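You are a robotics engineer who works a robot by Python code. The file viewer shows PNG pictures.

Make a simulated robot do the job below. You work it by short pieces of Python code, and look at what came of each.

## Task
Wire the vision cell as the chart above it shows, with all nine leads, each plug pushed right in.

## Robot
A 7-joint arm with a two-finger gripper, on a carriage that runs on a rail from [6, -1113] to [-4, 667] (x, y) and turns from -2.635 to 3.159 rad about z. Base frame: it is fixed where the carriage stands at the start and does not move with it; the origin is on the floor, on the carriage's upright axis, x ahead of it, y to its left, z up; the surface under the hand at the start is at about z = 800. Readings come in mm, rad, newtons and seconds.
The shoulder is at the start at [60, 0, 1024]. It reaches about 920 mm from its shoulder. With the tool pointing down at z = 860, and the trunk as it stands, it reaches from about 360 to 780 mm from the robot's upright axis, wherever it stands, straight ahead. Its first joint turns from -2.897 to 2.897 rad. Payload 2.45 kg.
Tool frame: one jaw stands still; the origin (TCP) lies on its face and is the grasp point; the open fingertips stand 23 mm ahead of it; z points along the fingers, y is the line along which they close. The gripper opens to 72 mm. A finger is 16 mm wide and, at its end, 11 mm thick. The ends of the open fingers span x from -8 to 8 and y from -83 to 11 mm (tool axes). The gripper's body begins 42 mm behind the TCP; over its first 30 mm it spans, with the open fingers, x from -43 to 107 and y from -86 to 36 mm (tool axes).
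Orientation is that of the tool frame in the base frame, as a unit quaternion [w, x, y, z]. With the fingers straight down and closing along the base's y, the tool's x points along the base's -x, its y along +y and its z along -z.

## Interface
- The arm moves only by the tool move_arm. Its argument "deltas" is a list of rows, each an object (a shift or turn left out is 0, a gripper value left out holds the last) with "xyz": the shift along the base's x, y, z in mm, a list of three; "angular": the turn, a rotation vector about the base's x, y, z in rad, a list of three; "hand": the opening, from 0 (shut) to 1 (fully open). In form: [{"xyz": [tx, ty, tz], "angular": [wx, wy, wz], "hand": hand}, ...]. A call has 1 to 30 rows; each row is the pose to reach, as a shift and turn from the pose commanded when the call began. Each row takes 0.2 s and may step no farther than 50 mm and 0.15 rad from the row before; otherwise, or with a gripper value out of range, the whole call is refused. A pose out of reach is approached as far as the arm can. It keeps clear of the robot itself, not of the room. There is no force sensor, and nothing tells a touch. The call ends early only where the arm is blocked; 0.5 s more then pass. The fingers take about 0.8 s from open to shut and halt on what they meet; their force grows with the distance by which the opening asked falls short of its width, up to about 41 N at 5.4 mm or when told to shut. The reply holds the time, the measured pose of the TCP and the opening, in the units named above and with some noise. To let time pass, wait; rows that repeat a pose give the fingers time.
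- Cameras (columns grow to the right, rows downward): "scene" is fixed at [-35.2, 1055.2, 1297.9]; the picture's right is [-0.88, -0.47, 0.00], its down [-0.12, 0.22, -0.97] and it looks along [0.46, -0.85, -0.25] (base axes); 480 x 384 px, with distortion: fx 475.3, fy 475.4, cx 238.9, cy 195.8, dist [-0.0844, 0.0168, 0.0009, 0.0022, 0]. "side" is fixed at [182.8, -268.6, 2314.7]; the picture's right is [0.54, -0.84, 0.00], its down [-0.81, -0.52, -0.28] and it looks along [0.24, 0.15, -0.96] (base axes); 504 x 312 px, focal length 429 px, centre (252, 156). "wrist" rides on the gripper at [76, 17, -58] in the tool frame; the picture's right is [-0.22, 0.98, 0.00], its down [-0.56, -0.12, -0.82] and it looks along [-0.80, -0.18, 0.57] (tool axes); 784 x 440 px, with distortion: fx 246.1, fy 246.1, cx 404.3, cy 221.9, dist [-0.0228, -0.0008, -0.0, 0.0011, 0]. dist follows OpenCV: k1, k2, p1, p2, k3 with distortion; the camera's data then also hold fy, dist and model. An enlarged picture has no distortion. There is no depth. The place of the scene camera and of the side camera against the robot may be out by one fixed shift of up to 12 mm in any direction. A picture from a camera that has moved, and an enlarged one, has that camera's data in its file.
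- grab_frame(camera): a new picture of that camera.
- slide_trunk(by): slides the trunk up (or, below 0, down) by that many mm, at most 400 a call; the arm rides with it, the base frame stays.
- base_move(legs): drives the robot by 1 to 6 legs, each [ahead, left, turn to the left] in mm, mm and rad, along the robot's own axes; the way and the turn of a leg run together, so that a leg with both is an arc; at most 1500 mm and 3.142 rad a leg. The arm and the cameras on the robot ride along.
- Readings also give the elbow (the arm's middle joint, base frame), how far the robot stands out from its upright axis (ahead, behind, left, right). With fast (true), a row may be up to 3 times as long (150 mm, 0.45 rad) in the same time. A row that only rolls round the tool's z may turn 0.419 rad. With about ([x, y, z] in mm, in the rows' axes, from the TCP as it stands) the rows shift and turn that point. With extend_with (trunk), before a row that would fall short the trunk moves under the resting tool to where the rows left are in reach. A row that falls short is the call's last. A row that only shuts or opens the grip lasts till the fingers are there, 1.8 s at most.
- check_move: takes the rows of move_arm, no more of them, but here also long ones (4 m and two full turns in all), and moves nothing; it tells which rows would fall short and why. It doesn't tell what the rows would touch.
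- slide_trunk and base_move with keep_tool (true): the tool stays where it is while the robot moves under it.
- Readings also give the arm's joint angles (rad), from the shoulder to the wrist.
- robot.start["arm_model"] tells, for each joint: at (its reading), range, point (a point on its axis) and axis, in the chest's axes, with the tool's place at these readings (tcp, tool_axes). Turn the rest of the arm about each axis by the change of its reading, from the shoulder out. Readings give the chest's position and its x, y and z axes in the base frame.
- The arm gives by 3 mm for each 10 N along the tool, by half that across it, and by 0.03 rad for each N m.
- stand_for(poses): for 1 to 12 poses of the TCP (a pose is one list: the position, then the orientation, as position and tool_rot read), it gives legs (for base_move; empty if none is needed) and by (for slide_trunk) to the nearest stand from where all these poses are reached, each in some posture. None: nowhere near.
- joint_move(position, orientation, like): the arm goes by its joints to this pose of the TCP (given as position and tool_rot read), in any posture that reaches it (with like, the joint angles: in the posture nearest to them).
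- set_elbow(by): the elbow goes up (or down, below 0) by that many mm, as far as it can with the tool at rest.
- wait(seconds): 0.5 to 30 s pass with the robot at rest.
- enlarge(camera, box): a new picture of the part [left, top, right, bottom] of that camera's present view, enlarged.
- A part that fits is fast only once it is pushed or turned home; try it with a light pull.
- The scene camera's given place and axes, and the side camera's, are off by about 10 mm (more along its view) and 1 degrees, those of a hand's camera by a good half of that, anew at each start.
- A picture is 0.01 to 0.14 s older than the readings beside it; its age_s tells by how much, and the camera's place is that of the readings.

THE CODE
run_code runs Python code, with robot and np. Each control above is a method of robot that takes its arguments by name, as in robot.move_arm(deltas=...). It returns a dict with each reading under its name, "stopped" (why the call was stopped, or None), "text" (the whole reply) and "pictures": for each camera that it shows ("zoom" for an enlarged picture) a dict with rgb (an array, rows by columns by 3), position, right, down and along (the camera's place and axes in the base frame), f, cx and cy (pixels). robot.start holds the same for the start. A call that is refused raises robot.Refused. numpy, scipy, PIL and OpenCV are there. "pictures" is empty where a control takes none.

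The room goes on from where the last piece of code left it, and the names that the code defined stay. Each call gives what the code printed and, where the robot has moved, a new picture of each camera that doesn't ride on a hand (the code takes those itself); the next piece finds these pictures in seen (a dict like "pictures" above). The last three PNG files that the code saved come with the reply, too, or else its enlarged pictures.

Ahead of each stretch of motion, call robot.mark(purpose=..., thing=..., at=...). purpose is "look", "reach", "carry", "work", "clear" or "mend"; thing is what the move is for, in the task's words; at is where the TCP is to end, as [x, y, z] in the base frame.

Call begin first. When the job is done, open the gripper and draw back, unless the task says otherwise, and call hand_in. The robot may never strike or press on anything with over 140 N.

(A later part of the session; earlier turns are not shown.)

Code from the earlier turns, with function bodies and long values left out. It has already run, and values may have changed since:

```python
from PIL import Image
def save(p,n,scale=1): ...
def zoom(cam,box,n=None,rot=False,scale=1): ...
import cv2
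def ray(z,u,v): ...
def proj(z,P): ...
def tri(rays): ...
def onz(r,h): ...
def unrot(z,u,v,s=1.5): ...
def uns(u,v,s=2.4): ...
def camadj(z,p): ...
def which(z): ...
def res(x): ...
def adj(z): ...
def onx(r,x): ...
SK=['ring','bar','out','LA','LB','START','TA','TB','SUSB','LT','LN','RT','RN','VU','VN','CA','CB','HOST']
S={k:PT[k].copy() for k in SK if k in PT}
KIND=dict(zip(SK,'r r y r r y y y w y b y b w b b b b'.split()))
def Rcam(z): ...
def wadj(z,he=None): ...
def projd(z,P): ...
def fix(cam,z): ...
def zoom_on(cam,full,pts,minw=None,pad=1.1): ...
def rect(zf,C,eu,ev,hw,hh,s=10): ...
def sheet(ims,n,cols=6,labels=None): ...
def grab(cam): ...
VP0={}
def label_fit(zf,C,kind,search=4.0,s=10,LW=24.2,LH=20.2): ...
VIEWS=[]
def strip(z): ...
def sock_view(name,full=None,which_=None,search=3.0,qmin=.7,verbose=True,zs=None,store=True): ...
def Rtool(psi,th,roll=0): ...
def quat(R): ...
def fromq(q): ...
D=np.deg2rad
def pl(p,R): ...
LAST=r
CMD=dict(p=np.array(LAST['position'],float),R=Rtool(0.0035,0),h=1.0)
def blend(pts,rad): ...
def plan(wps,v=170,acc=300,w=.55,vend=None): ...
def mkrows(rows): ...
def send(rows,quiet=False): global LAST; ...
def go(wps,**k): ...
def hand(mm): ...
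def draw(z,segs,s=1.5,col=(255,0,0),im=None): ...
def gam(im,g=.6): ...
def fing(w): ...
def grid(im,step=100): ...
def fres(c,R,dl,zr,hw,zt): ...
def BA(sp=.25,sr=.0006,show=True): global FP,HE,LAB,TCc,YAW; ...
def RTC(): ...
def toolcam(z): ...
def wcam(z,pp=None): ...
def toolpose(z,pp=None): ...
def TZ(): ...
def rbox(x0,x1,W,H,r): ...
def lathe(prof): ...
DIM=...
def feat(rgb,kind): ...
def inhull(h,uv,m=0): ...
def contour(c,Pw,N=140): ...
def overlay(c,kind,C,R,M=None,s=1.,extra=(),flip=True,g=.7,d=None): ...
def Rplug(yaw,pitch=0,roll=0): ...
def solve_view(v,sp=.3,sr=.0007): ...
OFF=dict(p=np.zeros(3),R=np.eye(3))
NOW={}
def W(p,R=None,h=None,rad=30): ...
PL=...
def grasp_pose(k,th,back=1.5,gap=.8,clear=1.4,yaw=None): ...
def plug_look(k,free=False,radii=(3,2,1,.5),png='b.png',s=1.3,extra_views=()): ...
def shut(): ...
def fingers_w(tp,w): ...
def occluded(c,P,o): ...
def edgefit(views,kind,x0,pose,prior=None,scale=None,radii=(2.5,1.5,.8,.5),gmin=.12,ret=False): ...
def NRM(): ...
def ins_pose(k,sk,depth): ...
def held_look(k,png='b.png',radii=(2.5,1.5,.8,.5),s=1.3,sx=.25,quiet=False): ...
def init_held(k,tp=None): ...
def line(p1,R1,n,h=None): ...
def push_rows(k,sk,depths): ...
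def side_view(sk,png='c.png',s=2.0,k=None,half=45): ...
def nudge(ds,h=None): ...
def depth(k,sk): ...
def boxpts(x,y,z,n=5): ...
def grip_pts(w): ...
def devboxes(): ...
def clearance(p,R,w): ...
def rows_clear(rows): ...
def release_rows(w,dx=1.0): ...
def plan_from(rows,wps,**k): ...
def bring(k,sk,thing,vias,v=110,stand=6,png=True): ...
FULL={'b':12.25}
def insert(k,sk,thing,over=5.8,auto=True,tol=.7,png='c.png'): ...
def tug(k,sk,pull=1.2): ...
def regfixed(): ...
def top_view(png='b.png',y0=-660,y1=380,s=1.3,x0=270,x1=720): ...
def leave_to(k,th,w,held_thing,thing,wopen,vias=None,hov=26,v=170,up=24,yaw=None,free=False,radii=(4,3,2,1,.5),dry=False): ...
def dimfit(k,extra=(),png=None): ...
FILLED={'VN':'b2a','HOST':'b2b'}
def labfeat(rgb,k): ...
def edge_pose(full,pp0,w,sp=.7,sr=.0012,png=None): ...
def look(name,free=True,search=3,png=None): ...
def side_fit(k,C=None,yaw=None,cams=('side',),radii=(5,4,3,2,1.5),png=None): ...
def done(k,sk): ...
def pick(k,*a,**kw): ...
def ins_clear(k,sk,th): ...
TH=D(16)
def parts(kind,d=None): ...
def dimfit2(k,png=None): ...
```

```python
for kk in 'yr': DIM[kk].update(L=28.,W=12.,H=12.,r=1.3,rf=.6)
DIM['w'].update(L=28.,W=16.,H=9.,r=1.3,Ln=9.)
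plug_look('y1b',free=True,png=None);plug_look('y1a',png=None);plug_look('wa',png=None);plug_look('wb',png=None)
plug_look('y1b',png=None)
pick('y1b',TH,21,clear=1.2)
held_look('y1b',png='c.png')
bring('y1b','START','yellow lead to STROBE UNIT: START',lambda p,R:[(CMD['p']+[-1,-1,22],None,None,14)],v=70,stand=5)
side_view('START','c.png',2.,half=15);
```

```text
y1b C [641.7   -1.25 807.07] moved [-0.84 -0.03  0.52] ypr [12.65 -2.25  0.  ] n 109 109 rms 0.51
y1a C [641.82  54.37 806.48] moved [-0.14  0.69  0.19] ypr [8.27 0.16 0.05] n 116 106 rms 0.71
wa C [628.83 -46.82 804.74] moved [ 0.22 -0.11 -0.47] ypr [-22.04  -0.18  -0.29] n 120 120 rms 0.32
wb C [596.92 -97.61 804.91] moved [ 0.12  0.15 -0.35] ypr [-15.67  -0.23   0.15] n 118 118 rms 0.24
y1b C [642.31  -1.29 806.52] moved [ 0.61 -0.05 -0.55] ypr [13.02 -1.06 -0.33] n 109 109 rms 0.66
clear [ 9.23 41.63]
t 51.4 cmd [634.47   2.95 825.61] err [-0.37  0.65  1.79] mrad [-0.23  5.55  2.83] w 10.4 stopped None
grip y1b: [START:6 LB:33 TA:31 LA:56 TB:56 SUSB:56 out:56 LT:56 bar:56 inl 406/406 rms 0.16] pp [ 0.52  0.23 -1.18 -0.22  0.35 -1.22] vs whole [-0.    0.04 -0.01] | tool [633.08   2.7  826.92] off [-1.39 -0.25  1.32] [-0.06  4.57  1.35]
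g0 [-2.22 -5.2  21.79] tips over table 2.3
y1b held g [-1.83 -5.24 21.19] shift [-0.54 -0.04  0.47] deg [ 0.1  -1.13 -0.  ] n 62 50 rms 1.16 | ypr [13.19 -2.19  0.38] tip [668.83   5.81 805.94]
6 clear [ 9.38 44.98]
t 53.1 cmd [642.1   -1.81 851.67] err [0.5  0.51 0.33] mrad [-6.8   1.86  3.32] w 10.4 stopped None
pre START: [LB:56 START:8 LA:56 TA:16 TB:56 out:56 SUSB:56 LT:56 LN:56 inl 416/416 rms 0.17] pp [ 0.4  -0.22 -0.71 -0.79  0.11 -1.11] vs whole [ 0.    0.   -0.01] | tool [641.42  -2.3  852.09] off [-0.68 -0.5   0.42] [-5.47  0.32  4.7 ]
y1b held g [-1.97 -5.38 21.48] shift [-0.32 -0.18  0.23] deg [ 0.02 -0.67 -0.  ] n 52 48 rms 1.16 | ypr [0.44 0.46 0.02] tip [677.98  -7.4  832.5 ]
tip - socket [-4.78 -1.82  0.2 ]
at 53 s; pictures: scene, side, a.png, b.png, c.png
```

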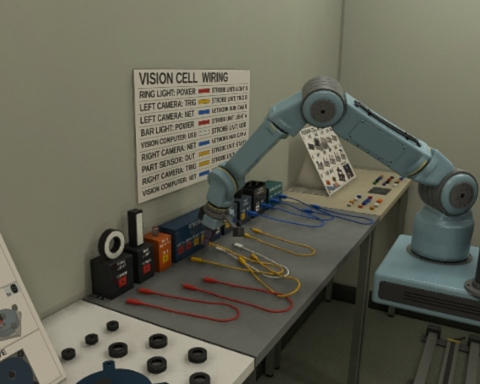

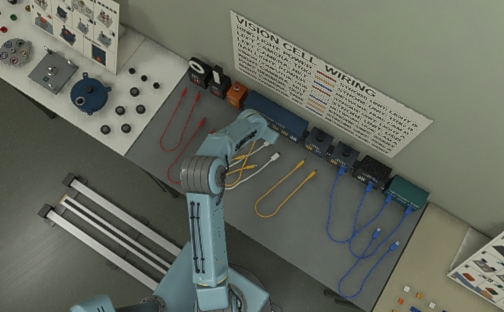

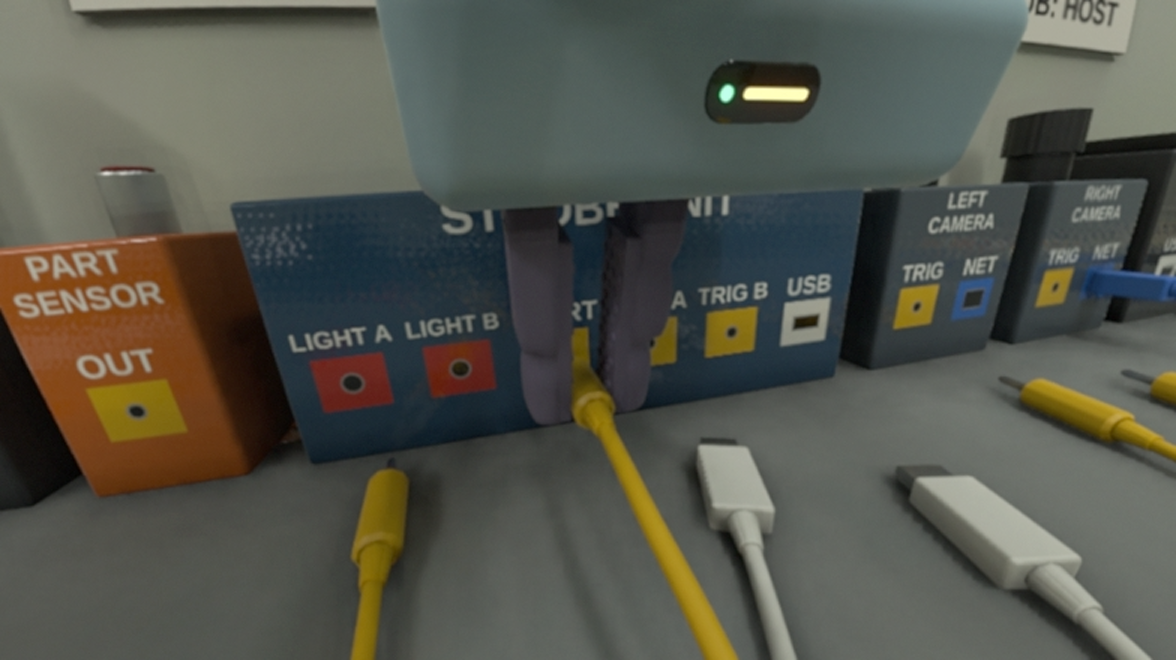

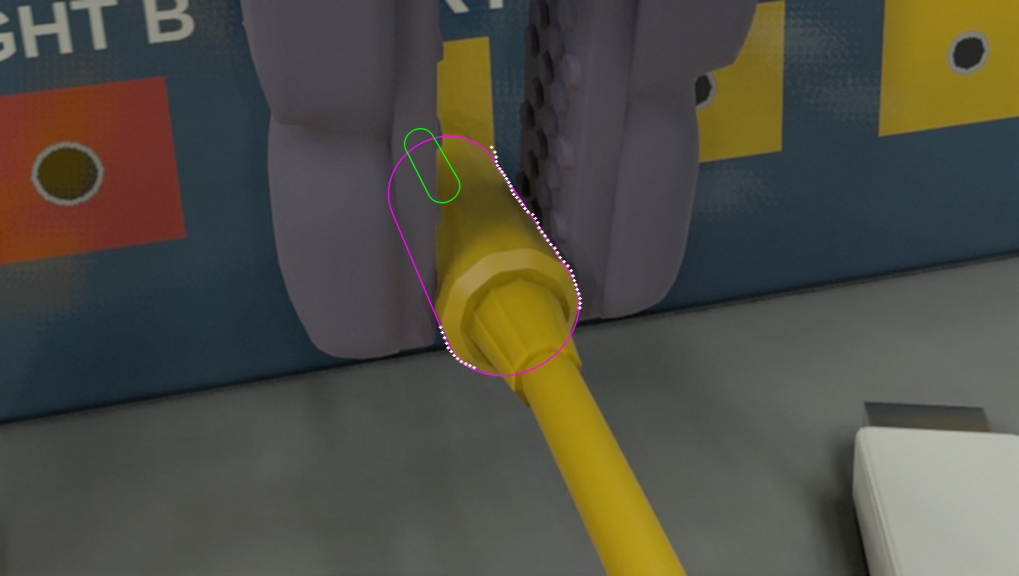

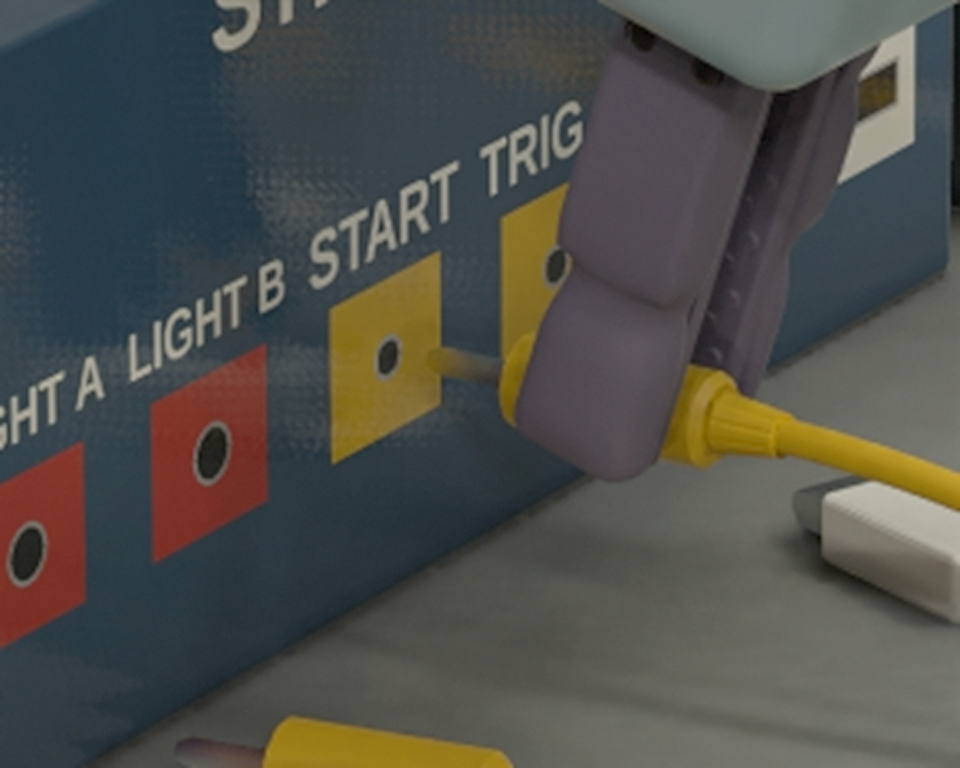

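```python
def scene_check(k,sk,png='c.png',s=2.6):
    f=grab('scene');z=zoom_on('scene',f,S[sk]+[-12,0,0]+np.array([[a,0,b] for a in(-20,20) for b in(-10,10)]),minw=80)
    c=adj(z);sh=[]
    i=SK.index(sk)
    for kk in SK[max(0,i-2):i+2]:
        if kk in FILLED: continue
        try: cs,q=label_fit(c,S[kk],KIND[kk],3.)
        except Exception: continue
        if cs is not None and q>.6: sh.append(proj(c,cs.mean(0))-proj(c,S[kk]))
    if sh: m=np.median(sh,0);c['cx']=c['cx']+m[0];c['cy']=c['cy']+m[1]
    print('scene shift',np.array(sh).round(1).tolist(),'px/mm %.2f'%(c['f']/((S[sk]-c['position'])@c['along'])))
    q=PL[k];u=proj(c,S[sk]+[-12,0,0]);x0,y0=int(max(0,u[0]-90)),int(max(0,u[1]-50));c2=dict(c);c2['rgb']=c['rgb'][y0:y0+110,x0:x0+200];c2['cx']-=x0;c2['cy']-=y0
    S_=6
    a=cv2.resize(gam(c2['rgb'],.7),None,fx=S_,fy=S_,interpolation=cv2.INTER_CUBIC)
    b=overlay(c2,q['kind'],q['C'],q['Rw'],None,S_,flip=False,extra=[[S[sk],S[sk]-NRM()*50],[S[sk]+[0,12.05,10.05],S[sk]+[0,-12.05,10.05],S[sk]+[0,-12.05,-10.05],S[sk]+[0,12.05,-10.05],S[sk]+[0,12.05,10.05]]])
    Image.fromarray(b).save(png);return c
def closein(k,sk,stand=2.):
    d0=(PL[k]['tip']-S[sk])@NRM()
    send(push_rows(k,sk,[(d0-stand)/2,-stand]))
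    look('near '+sk);held_look(k);print('tip - socket',PL[k]['tip']-S[sk])
robot.mark(purpose='work',thing='yellow plug into STROBE UNIT: START',at=list(map(float,ins_pose('y1b','START',14)[0])))
closein('y1b','START',2.2);scene_check('y1b','START');
```

```text
t 53.8 cmd [644.85   0.12 851.76] err [-1.75  1.28  0.94] mrad [ 4.72 -2.18 -0.14] w 10.4 stopped None
near START: [LB:56 START:3 LA:56 TA:19 TB:56 out:56 SUSB:56 LT:56 LN:56 inl 414/414 rms 0.19] pp [-0.29 -1.3  -0.11  0.4  -0.47 -1.1 ] vs whole [-0.01  0.02 -0.05] | tool [643.03  -0.27 852.63] off [-1.82 -0.39  0.87] [ 2.97 -2.98 -0.8 ]
y1b held g [-1.96 -5.39 21.56] shift [-0.31 -0.19  0.15] deg [ 0.03 -1.02  0.  ] n 46 39 rms 1.16 | ypr [-0.04 -0.15  0.48] tip [679.47  -5.52 832.57]
tip - socket [-3.29  0.05  0.27]
scene shift [[0.6, 1.3], [0.6, 1.1]] px/mm 2.07
at 54 s; pictures: scene, side, b.png, c.png
```

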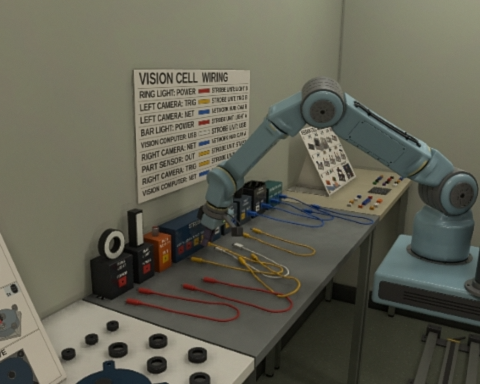

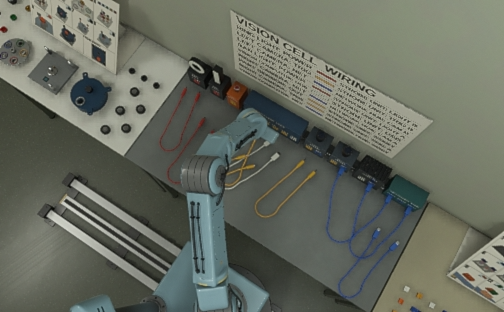

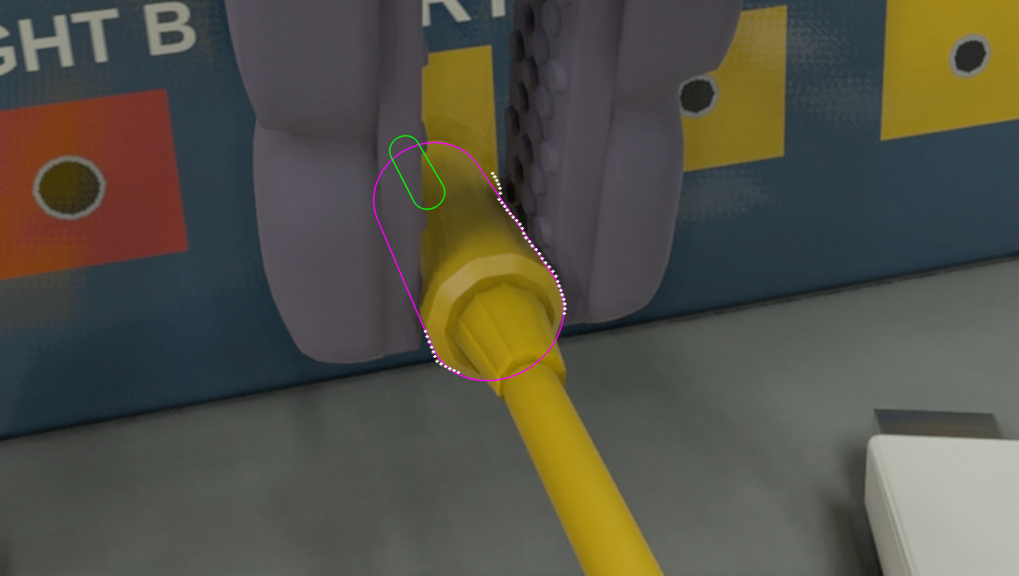

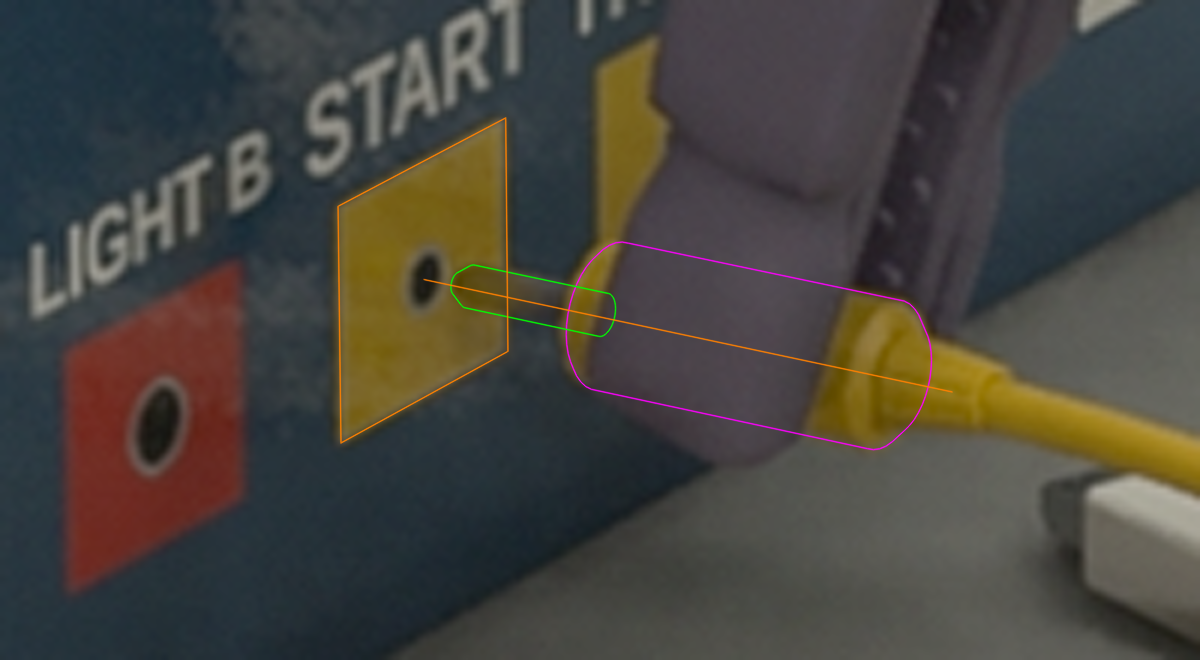

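```python
def insert(k,sk,thing,over=5.8,auto=True,tol=.6,png='c.png'):
    kind=PL[k]['kind'];Ln=FULL.get(kind,DIM[kind]['Ln'])
    robot.mark(purpose='work',thing=thing,at=list(map(float,ins_pose(k,sk,Ln)[0])))
    d0=(PL[k]['tip']-S[sk])@NRM()
    ds=[d for d in(-4,-1.5) if d>d0+1]+[1.]+list(np.linspace(1,Ln+over-1,int(np.ceil((Ln+over-2)/3.6))+1)[1:])+[Ln+over]
    send(push_rows(k,sk,ds))
    look('in '+sk,free=False);dp=depth(k,sk);PL[k]['dp']=dp
    if auto and dp>Ln-tol: tug(k,sk)
    else: print('NOT PULLED')
    if png: side_view(sk,png,2.,half=15)
insert('y1b','START','yellow plug into STROBE UNIT: START',over=5.,auto=False)
```

```text
t 55.6 cmd [667.06   0.13 851.34] err [-5.46  0.77 -0.44] mrad [-3.63 14.64 -2.12] w 10.4 stopped None
in START: [LB:56 START:3 LA:56 TA:32 TB:56 out:56 SUSB:56 LT:56 LN:56 inl 427/427 rms 0.20] pp [ 0.65  0.05  0.74 -0.04 -0.64  0.16] vs whole [-0.01 -0.01 -0.03] | tool [660.76  -0.2  852.31] off [-6.3  -0.33  0.97] [-1.65 14.39 -2.49]
depth 14.48 lat 0.11 up -0.15 give [-4.48  0.06  0.1 ]
NOT PULLED
at 56 s; pictures: scene, side, c.png
```

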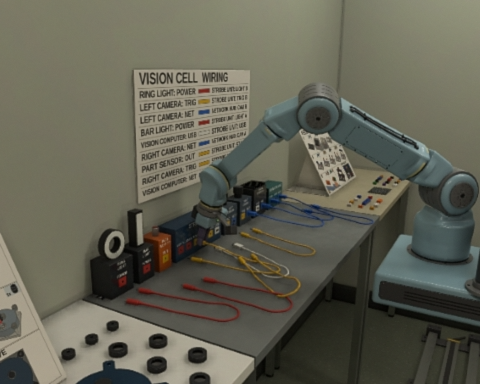

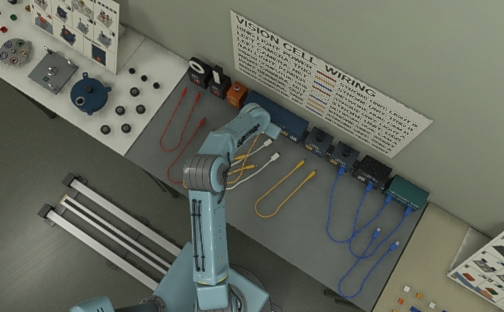

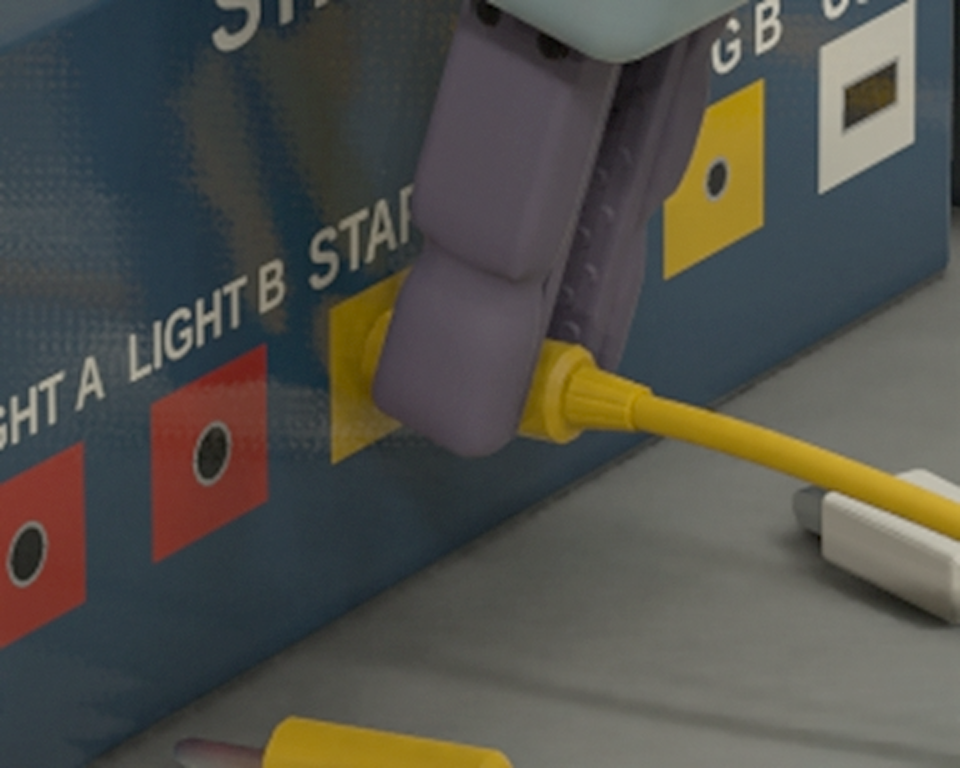

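```python
FULL['y']=14.2
tug('y1b','START',1.1)
plug_look('y1a',png='b.png');
```

```text
t 56.4 cmd [661.48   0.1  851.34] err [-0.18  0.6  -0.74] mrad [-2.55  4.47  4.13] w 10.4 stopped None
pull START: [LB:56 START:3 LA:56 TA:32 TB:56 out:56 SUSB:56 LT:56 LN:56 inl 427/427 rms 0.18] pp [ 0.14  0.13 -0.26  0.51  0.05 -0.13] vs whole [ 0.   -0.   -0.01] | tool [660.5   -0.45 852.03] off [-0.98 -0.55  0.69] [0.17 3.66 3.28]
depth 14.46 lat 0.11 up -0.06 give [ 0.84 -0.16 -0.18]
HOLDS -0.02
y1a C [642.26  54.85 806.21] moved [ 0.44  0.47 -0.28] ypr [8.09 0.6  0.1 ] n 116 116 rms 0.45
at 56 s; pictures: scene, side, b.png
```

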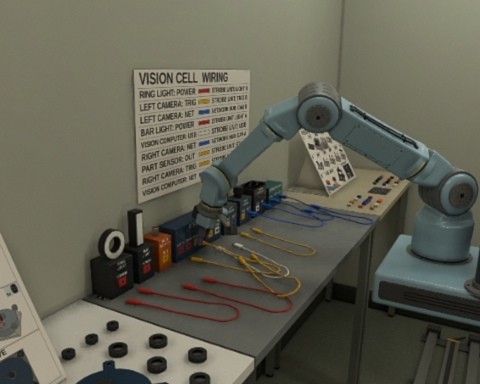

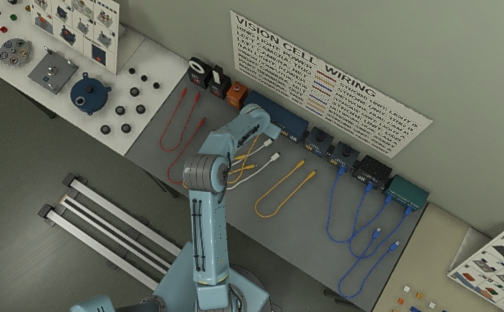

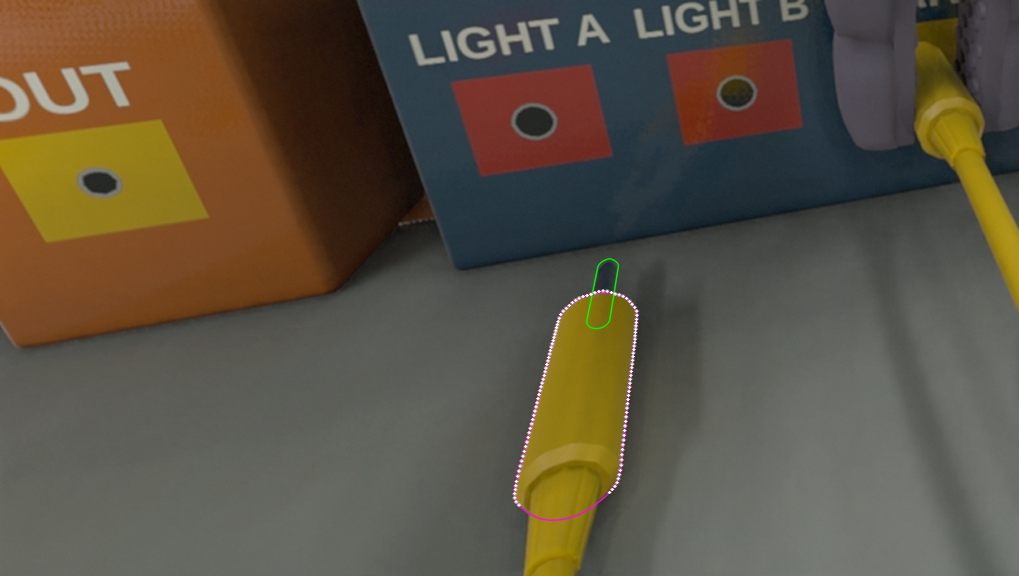

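```python
done('y1b','START')
TH=D(17)
pt=S['out']+[-20,5,20];print(robot.check_move(deltas=mkrows([(pt-OFF['p']+[6,0,0],Rtool(YAW,TH),0.)]))['text'])
leave_to('y1a',TH,21,'yellow plug in STROBE UNIT: START','other plug of the yellow lead, for PART SENSOR: OUT',18,v=110,up=22)
pick('y1a',TH,21,clear=1.0)
held_look('y1a',png=None)
bring('y1a','out','yellow lead to PART SENSOR: OUT',lambda p,R:[(CMD['p']+[-3,6,24],None,None,16)],v=100,stand=4.5)
scene_check('y1a','out');
```

```text
every row is in reach
9 clear [ 7.4 64.8]
t 58.9 cmd [632.1   60.91 851.16] err [ 0.6   1.49 -0.86] mrad [-1.66 -6.57 -0.93] w 21.5 stopped None
hover y1a: [LB:25 START:14 out:56 TA:52 TB:56 bar:56 SUSB:56 LT:56 inl 371/371 rms 0.13] pp [ 0.2  -0.29  0.28 -1.   -0.35 -2.35] vs whole [ 0.    0.04 -0.03] | tool [631.97  61.45 851.8 ] off [-0.13  0.54  0.64] [-2.68 -4.94 -3.36]
y1a C [642.09  54.83 806.41] moved [-0.17 -0.02  0.21] ypr [ 8.58  0.36 -0.04] n 115 115 rms 0.52
clear [13.57 39.77]
t 60.8 cmd [633.83  60.4  824.99] err [-1.53  1.3   0.21] mrad [ 0.51 -3.99  1.3 ] w 10.4 stopped None
grip y1a: [LA:13 START:37 out:56 TA:34 TB:56 bar:56 SUSB:56 LT:56 inl 364/364 rms 0.14] pp [ 1.27 -0.3  -0.48 -0.62 -0.01 -1.23] vs whole [-0.01 -0.03 -0.02] | tool [633.07  60.28 826.05] off [-0.76 -0.12  1.06] [-0.61 -2.    3.15]
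g0 [-2.03 -5.2  21.12] tips over table 1.4
y1a held g [-1.67 -5.18 20.66] shift [-0.47  0.02  0.33] deg [ 0.07 -0.54  0.  ] n 61 43 rms 1.14 | ypr [ 9.02 -0.18  0.14] tip [669.02  60.79 806.66]
8 clear [13.98 43.12]
t 62.9 cmd [642.02 143.63 850.92] err [ 0.28  2.57 -0.12] mrad [-3.58 -0.89 -0.89] w 10.4 stopped None
pre out: [out:3 bar:56 LA:56 LB:56 ring:56 START:34 TA:30 TB:56 SUSB:56 inl 403/403 rms 0.14] pp [ 1.39  0.34 -0.39  1.64 -0.44 -1.52] vs whole [-0.02 -0.03 -0.04] | tool [641.71 144.54 851.01] off [-0.3   0.9   0.09] [-2.69  1.35 -0.82]
y1a held g [-1.85 -5.46 21.07] shift [-0.18 -0.26 -0.01] deg [ 0.02 -0.26  0.  ] n 43 37 rms 0.89 | ypr [ 0.37 -0.09  0.  ] tip [677.56 139.31 831.31]
tip - socket [-4.5   0.13 -0.98]
scene shift [[0.9, 1.1], [0.6, 1.1]] px/mm 2.27
at 63 s; pictures: scene, side, a.png, b.png, c.png
```

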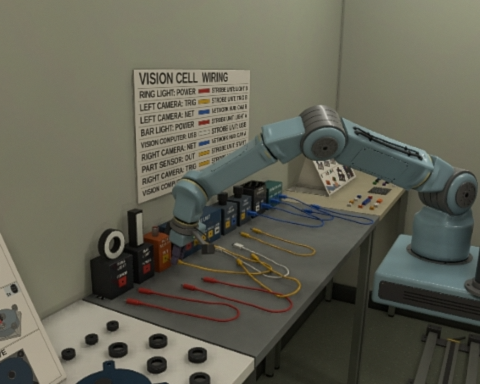

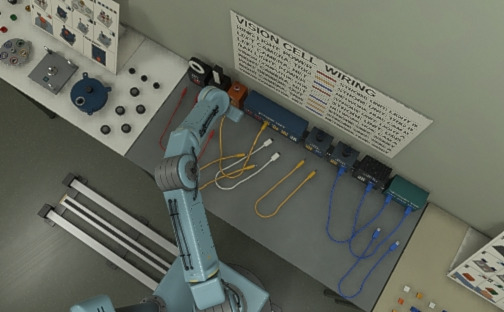

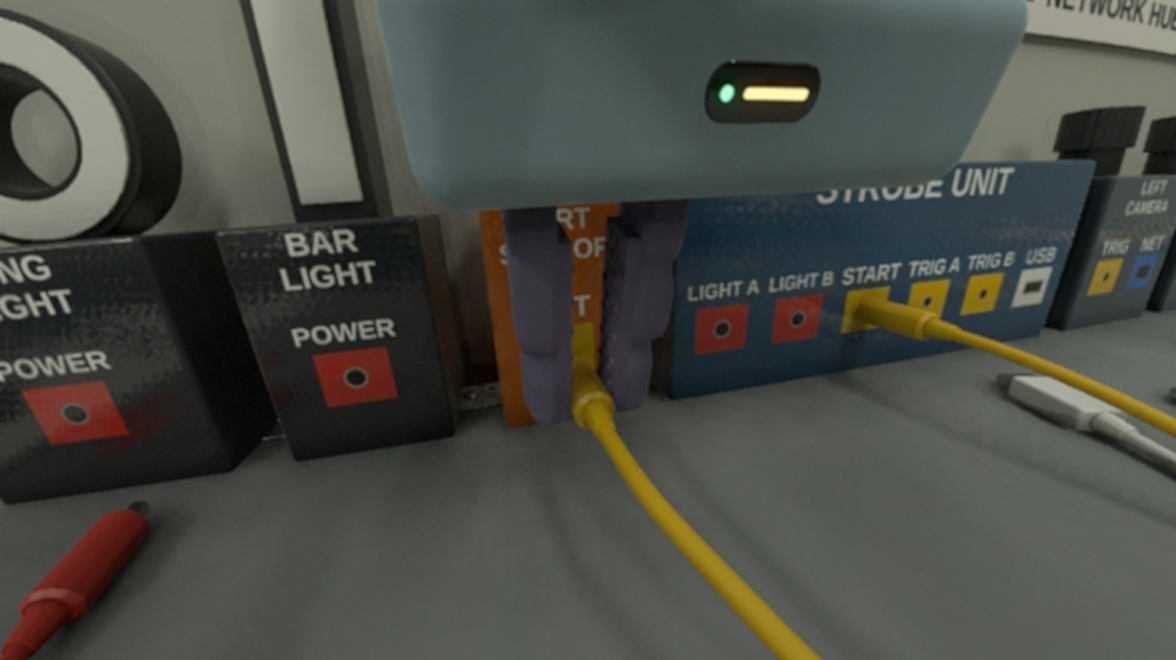

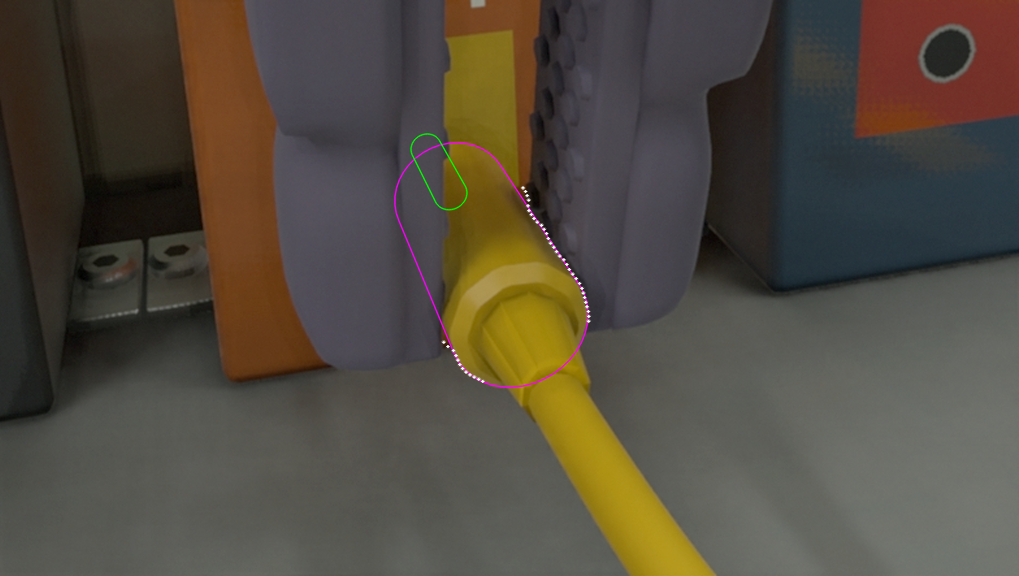

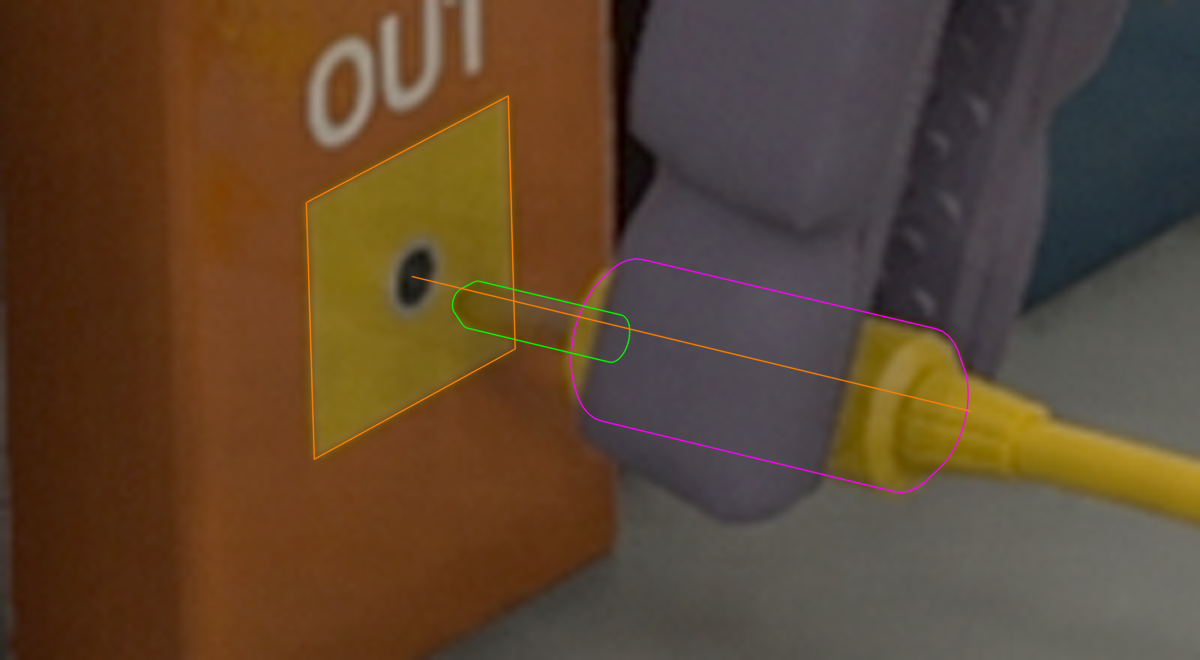

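```python
insert('y1a','out','yellow plug into PART SENSOR: OUT',over=4.8)
print(LAST['joint angles'],LAST['elbow'])
top_view('b.png',y0=-400,y1=380,s=1.7)
```

```text
t 64.9 cmd [665.49 143.65 851.85] err [-5.79  0.55  0.25] mrad [ 2.64  8.82 -0.38] w 10.4 stopped None
in out: [out:3 bar:56 LA:56 LB:56 ring:34 START:34 TA:31 TB:55 SUSB:56 inl 381/381 rms 0.14] pp [ 0.01 -0.88 -0.69  0.67 -0.12  0.26] vs whole [-0.03 -0.04 -0.02] | tool [660.07 144.38 852.05] off [-5.42  0.73  0.2 ] [ 1.12  9.5  -1.08]
depth 13.90 lat 0.16 up -0.07 give [-5.11 -0.17  0.11]
t 65.5 cmd [659.18 143.62 851.85] err [ 0.22  0.28 -0.15] mrad [ 4.06 -3.34  3.85] w 10.4 stopped None
pull out: [out:3 bar:56 LA:56 LB:56 ring:35 START:34 TA:30 TB:54 SUSB:56 inl 380/380 rms 0.15] pp [ 1.05 -0.74  0.65 -0.4   0.29 -1.78] vs whole [ 0.02 -0.02  0.05] | tool [659.89 144.22 851.73] off [ 0.72  0.6  -0.12] [ 2.3  -2.49  3.13]
depth 13.98 lat 0.18 up 0.04 give [ 1.02 -0.3  -0.21]
HOLDS 0.08
[-0.859, 1.14, -0.588, 1.14, 0.311, 0.866, 0.056] [325.9, 55.1, 1165.6]
at 65 s; pictures: scene, side, c.png, b.png
```

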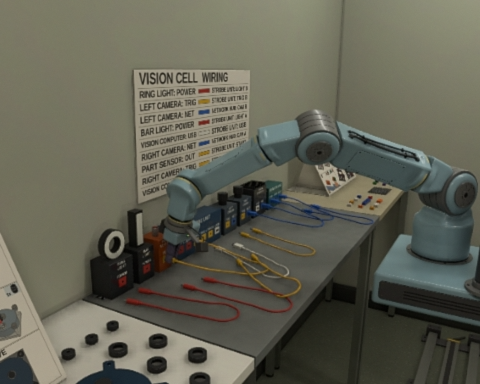

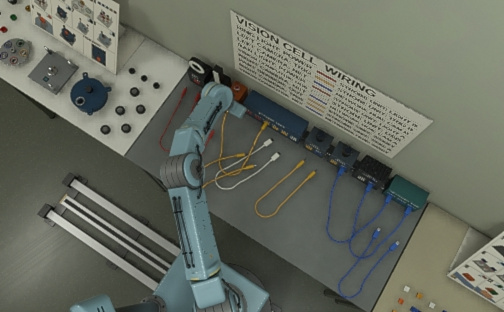

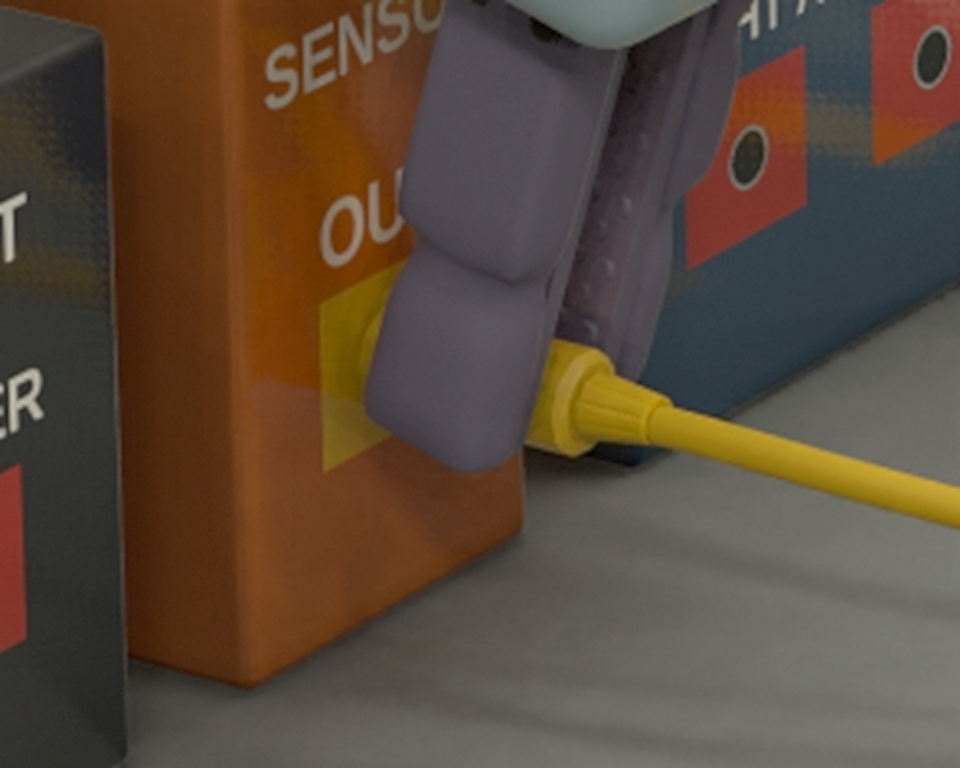

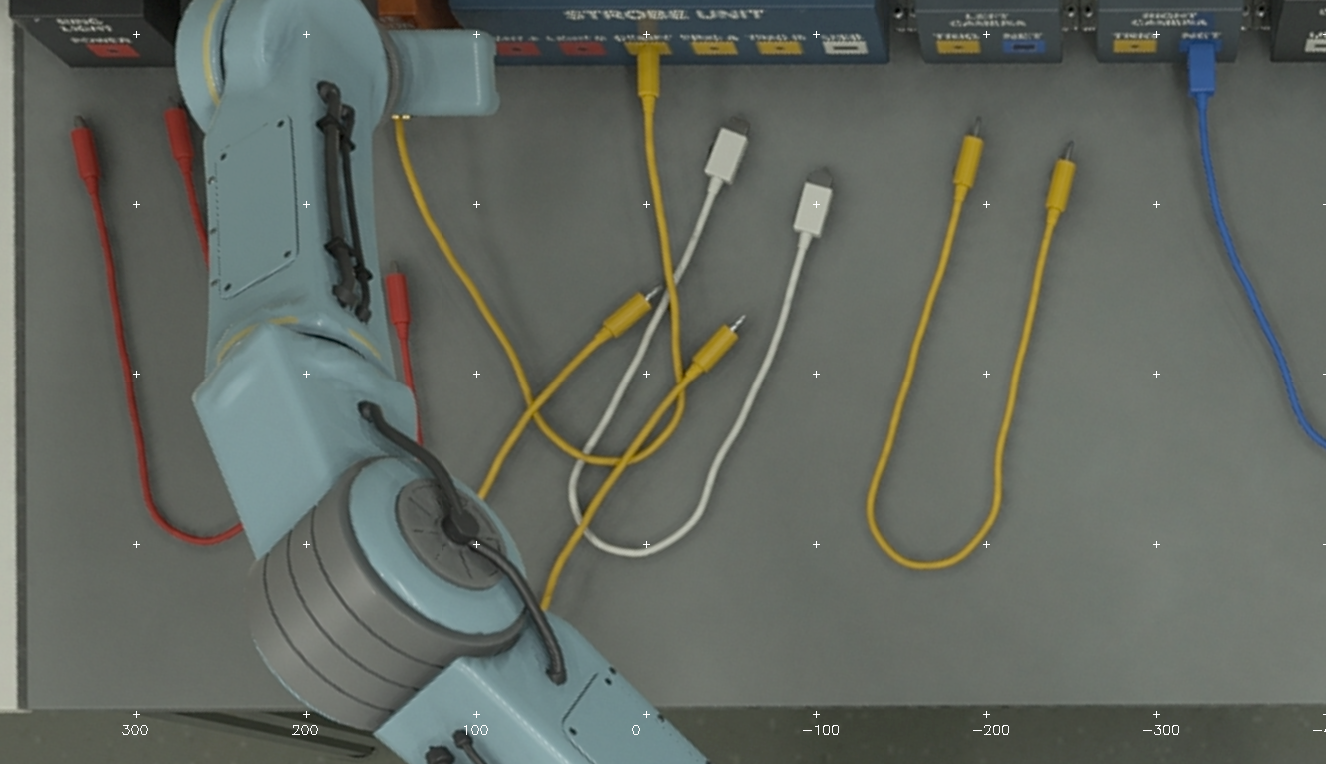

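```python
side_fit('y2b');side_fit('y2a');done('y1a','out')
leave_to('y2b',D(17),20,'yellow plug in PART SENSOR: OUT','yellow lead for RIGHT CAMERA: TRIG',18,v=170,up=24,free=True)
```

```text
side fit y2b [514.55 -41.16 806.3 ] yaw -42.6 moved [0.11 5.5  0.5 ] 122 122 0.47
side fit y2a [534.27  10.18 806.3 ] yaw -49.7 moved [-0.09  2.91  0.5 ] 122 122 0.49
15 clear [ 7.89 66.17]
t 68.9 cmd [511.66 -29.22 851.94] err [-1.86  2.22  1.06] mrad [ 4.06 -2.03 -1.98] w 19.6 stopped None
hover y2b: [LB:56 LA:39 START:38 TA:56 TB:56 SUSB:56 LT:15 RT:15 inl 331/331 rms 0.12] pp [ 0.14 -0.9   0.45 -1.74 -0.41  0.41] vs whole [ 0.14 -0.11 -0.05] | tool [510.23 -28.65 853.18] off [-1.44  0.57  1.24] [ 3.15 -1.52 -3.22]
y2b C [515.27 -39.95 807.  ] moved [0.71 1.21 0.7 ] ypr [-42.13  -2.36  -0.  ] n 111 108 rms 0.69
at 69 s; pictures: scene, side, a.png, b.png
```

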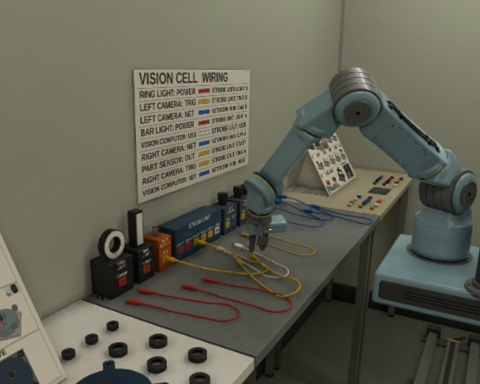

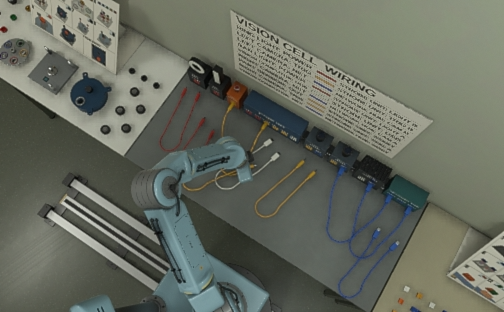

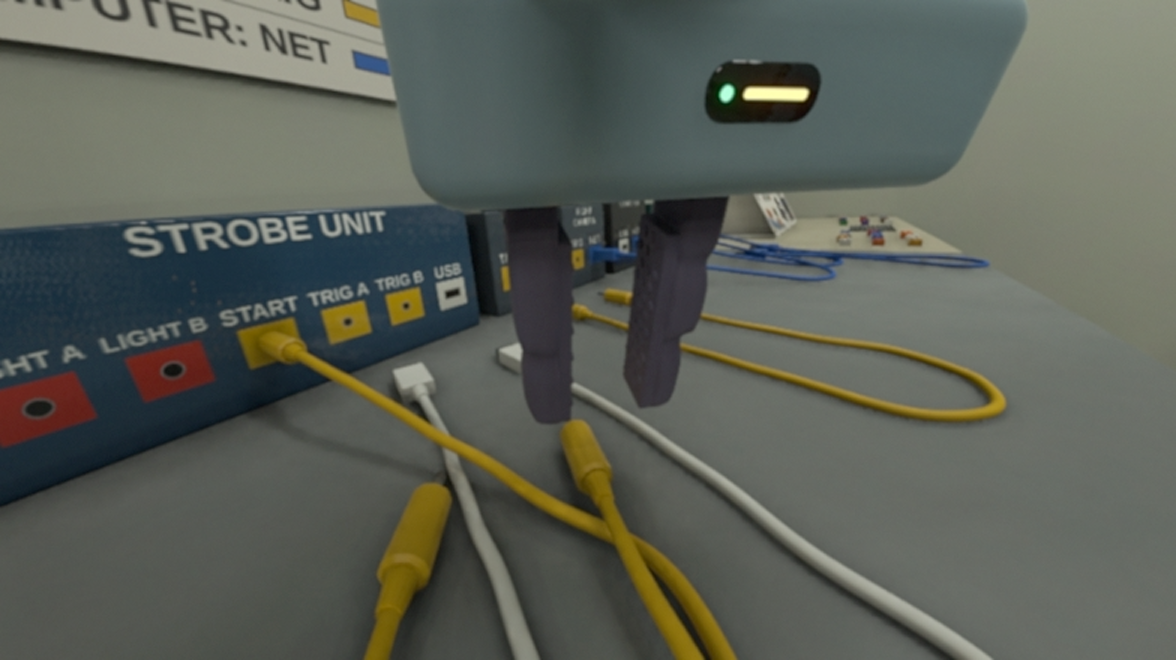

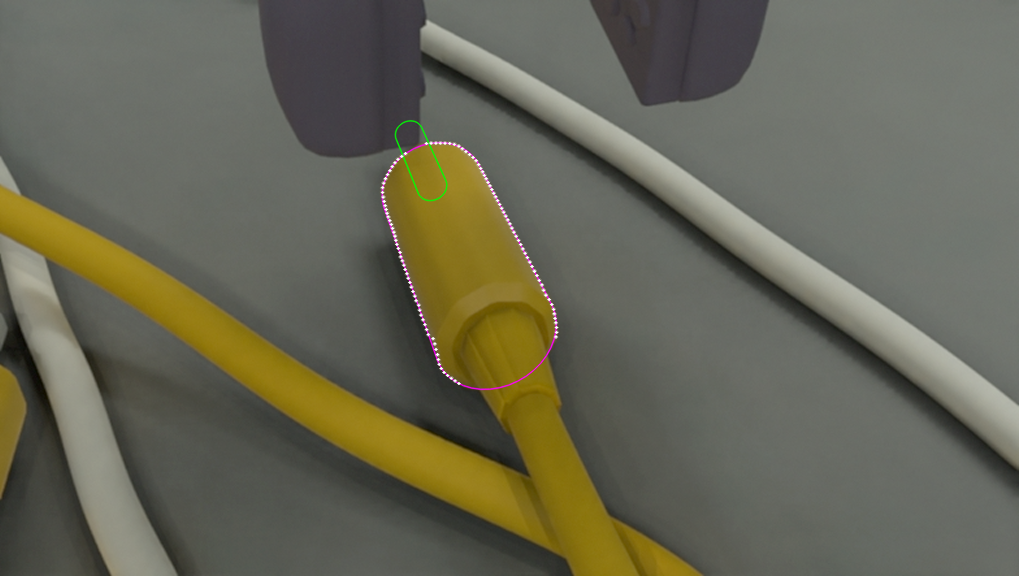

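```python
def footprint(k,th,w,gap=1.3,back=1.5,yaw=None,png='c.png',hw=40):
    p,R=grasp_pose(k,th,gap=gap,back=back,yaw=yaw);q=PL[k]
    z=zoom_on('wrist',NOW['full'],q['C']+np.array([[a,b,0] for a in(-hw,hw) for b in(-hw,hw)])@Rplug(q['yaw']).T,pad=1.)
    c=wcam(z,NOW['pp']);c['rgb']=gam(c['rgb'],.7);segs=[]
    for y0,y1 in((0,11),(-w,-w-11)):
        P=np.array([[8,y0,23],[8,y1,23],[-8,y1,23],[-8,y0,23],[8,y0,23]])@R.T+p;P[:,2]=TZ()+2.3;segs.append(P)
    Image.fromarray(np.ascontiguousarray(draw(c,segs,1.5)[::-1,::-1])).save(png)
footprint('y2b',D(17),20,gap=1.2,back=-.5)
```

```text
at 69 s; pictures: c.png
```

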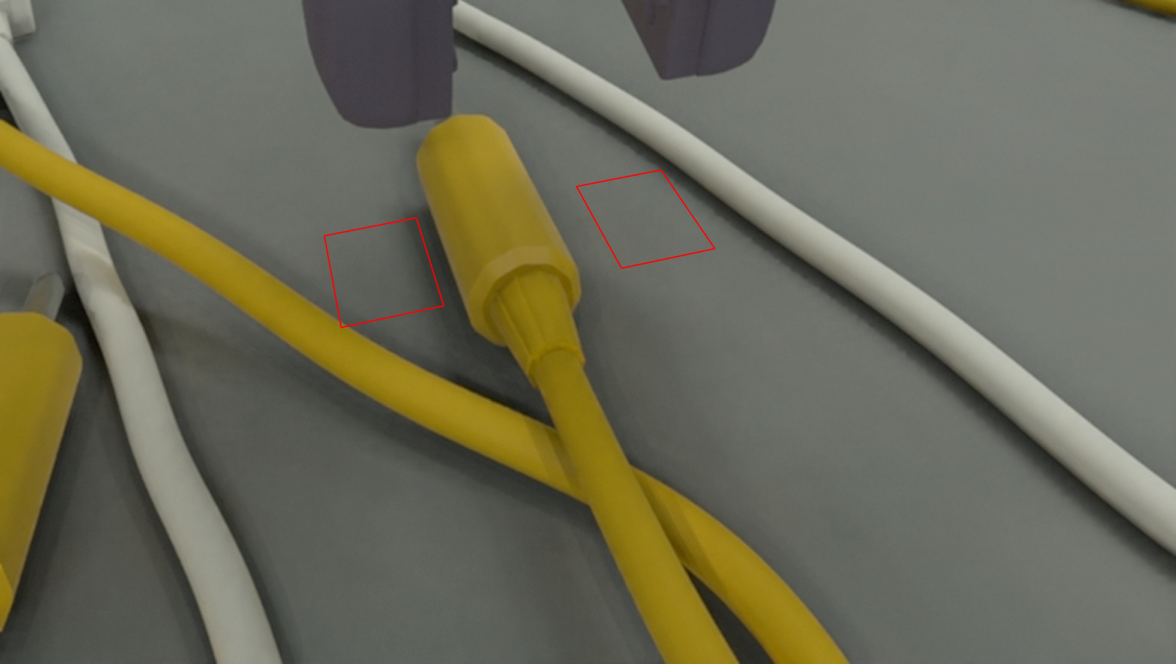

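```python
pick('y2b',D(17),20,gap=1.1,clear=1.5,back=-.5)
held_look('y2b',png=None)
bring('y2b','RT','yellow lead to RIGHT CAMERA: TRIG',lambda p,R:[(CMD['p']+[4,-6,52],None,None,35),W(p+[-38,40,26],Rtool(D(-12),D(19)),None,35)],v=150,stand=4.5)
scene_check('y2b','RT');
```

```text
clear [136.09  40.27]
t 70.9 cmd [517.5  -31.67 824.89] err [-1.7   0.47 -0.49] mrad [-0.76 -0.14 -0.95] w 10.4 stopped None
grip y2b: [LB:56 START:37 TA:56 TB:56 SUSB:50 RT:17 inl 272/272 rms 0.10] pp [ 1.1  -1.14  0.25 -1.02 -0.32 -0.25] vs whole [ 0.04 -0.04  0.01] | tool [516.16 -31.82 825.36] off [-1.33 -0.14  0.47] [0.31 0.51 1.02]
g0 [ 0.83 -5.2  18.97] tips over table 0.7
y2b held g [ 1.1  -5.16 18.6 ] shift [-0.39  0.04  0.26] deg [ 0.01 -0.4  -0.  ] n 66 63 rms 0.87 | ypr [-41.89  -2.75  -0.2 ] tip [536.76 -57.31 805.92]
16 clear [22.46 43.53]
t 74.4 cmd [ 647.76 -281.89  848.93] err [-1.76  1.79 -1.63] mrad [ 0.5  -4.09 -4.3 ] w 10.4 stopped None
pre RT: [RT:3 LN:56 RN:5 LT:56 VU:56 SUSB:56 VN:33 CA:30 CB:25 inl 320/320 rms 0.10] pp [ 1.25 -0.61  0.39 -1.12 -0.38 -0.94] vs whole [-0.01  0.04 -0.01] | tool [ 645.47 -280.64  848.66] off [-2.29  1.25 -0.27] [ 1.82 -3.97 -5.06]
y2b held g [ 0.94 -5.04 18.42] shift [-0.29  0.16  0.48] deg [-0.03  0.81 -0.  ] n 48 40 rms 1.10 | ypr [ 0.14  1.35 -0.08] tip [ 678.87 -285.62  831.69]
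tip - socket [-5.24  0.68 -0.61]
scene shift [[0.1, 1.0], [-0.0, 1.0], [-0.2, 1.0]] px/mm 1.77
at 75 s; pictures: scene, side, a.png, b.png, c.png
```

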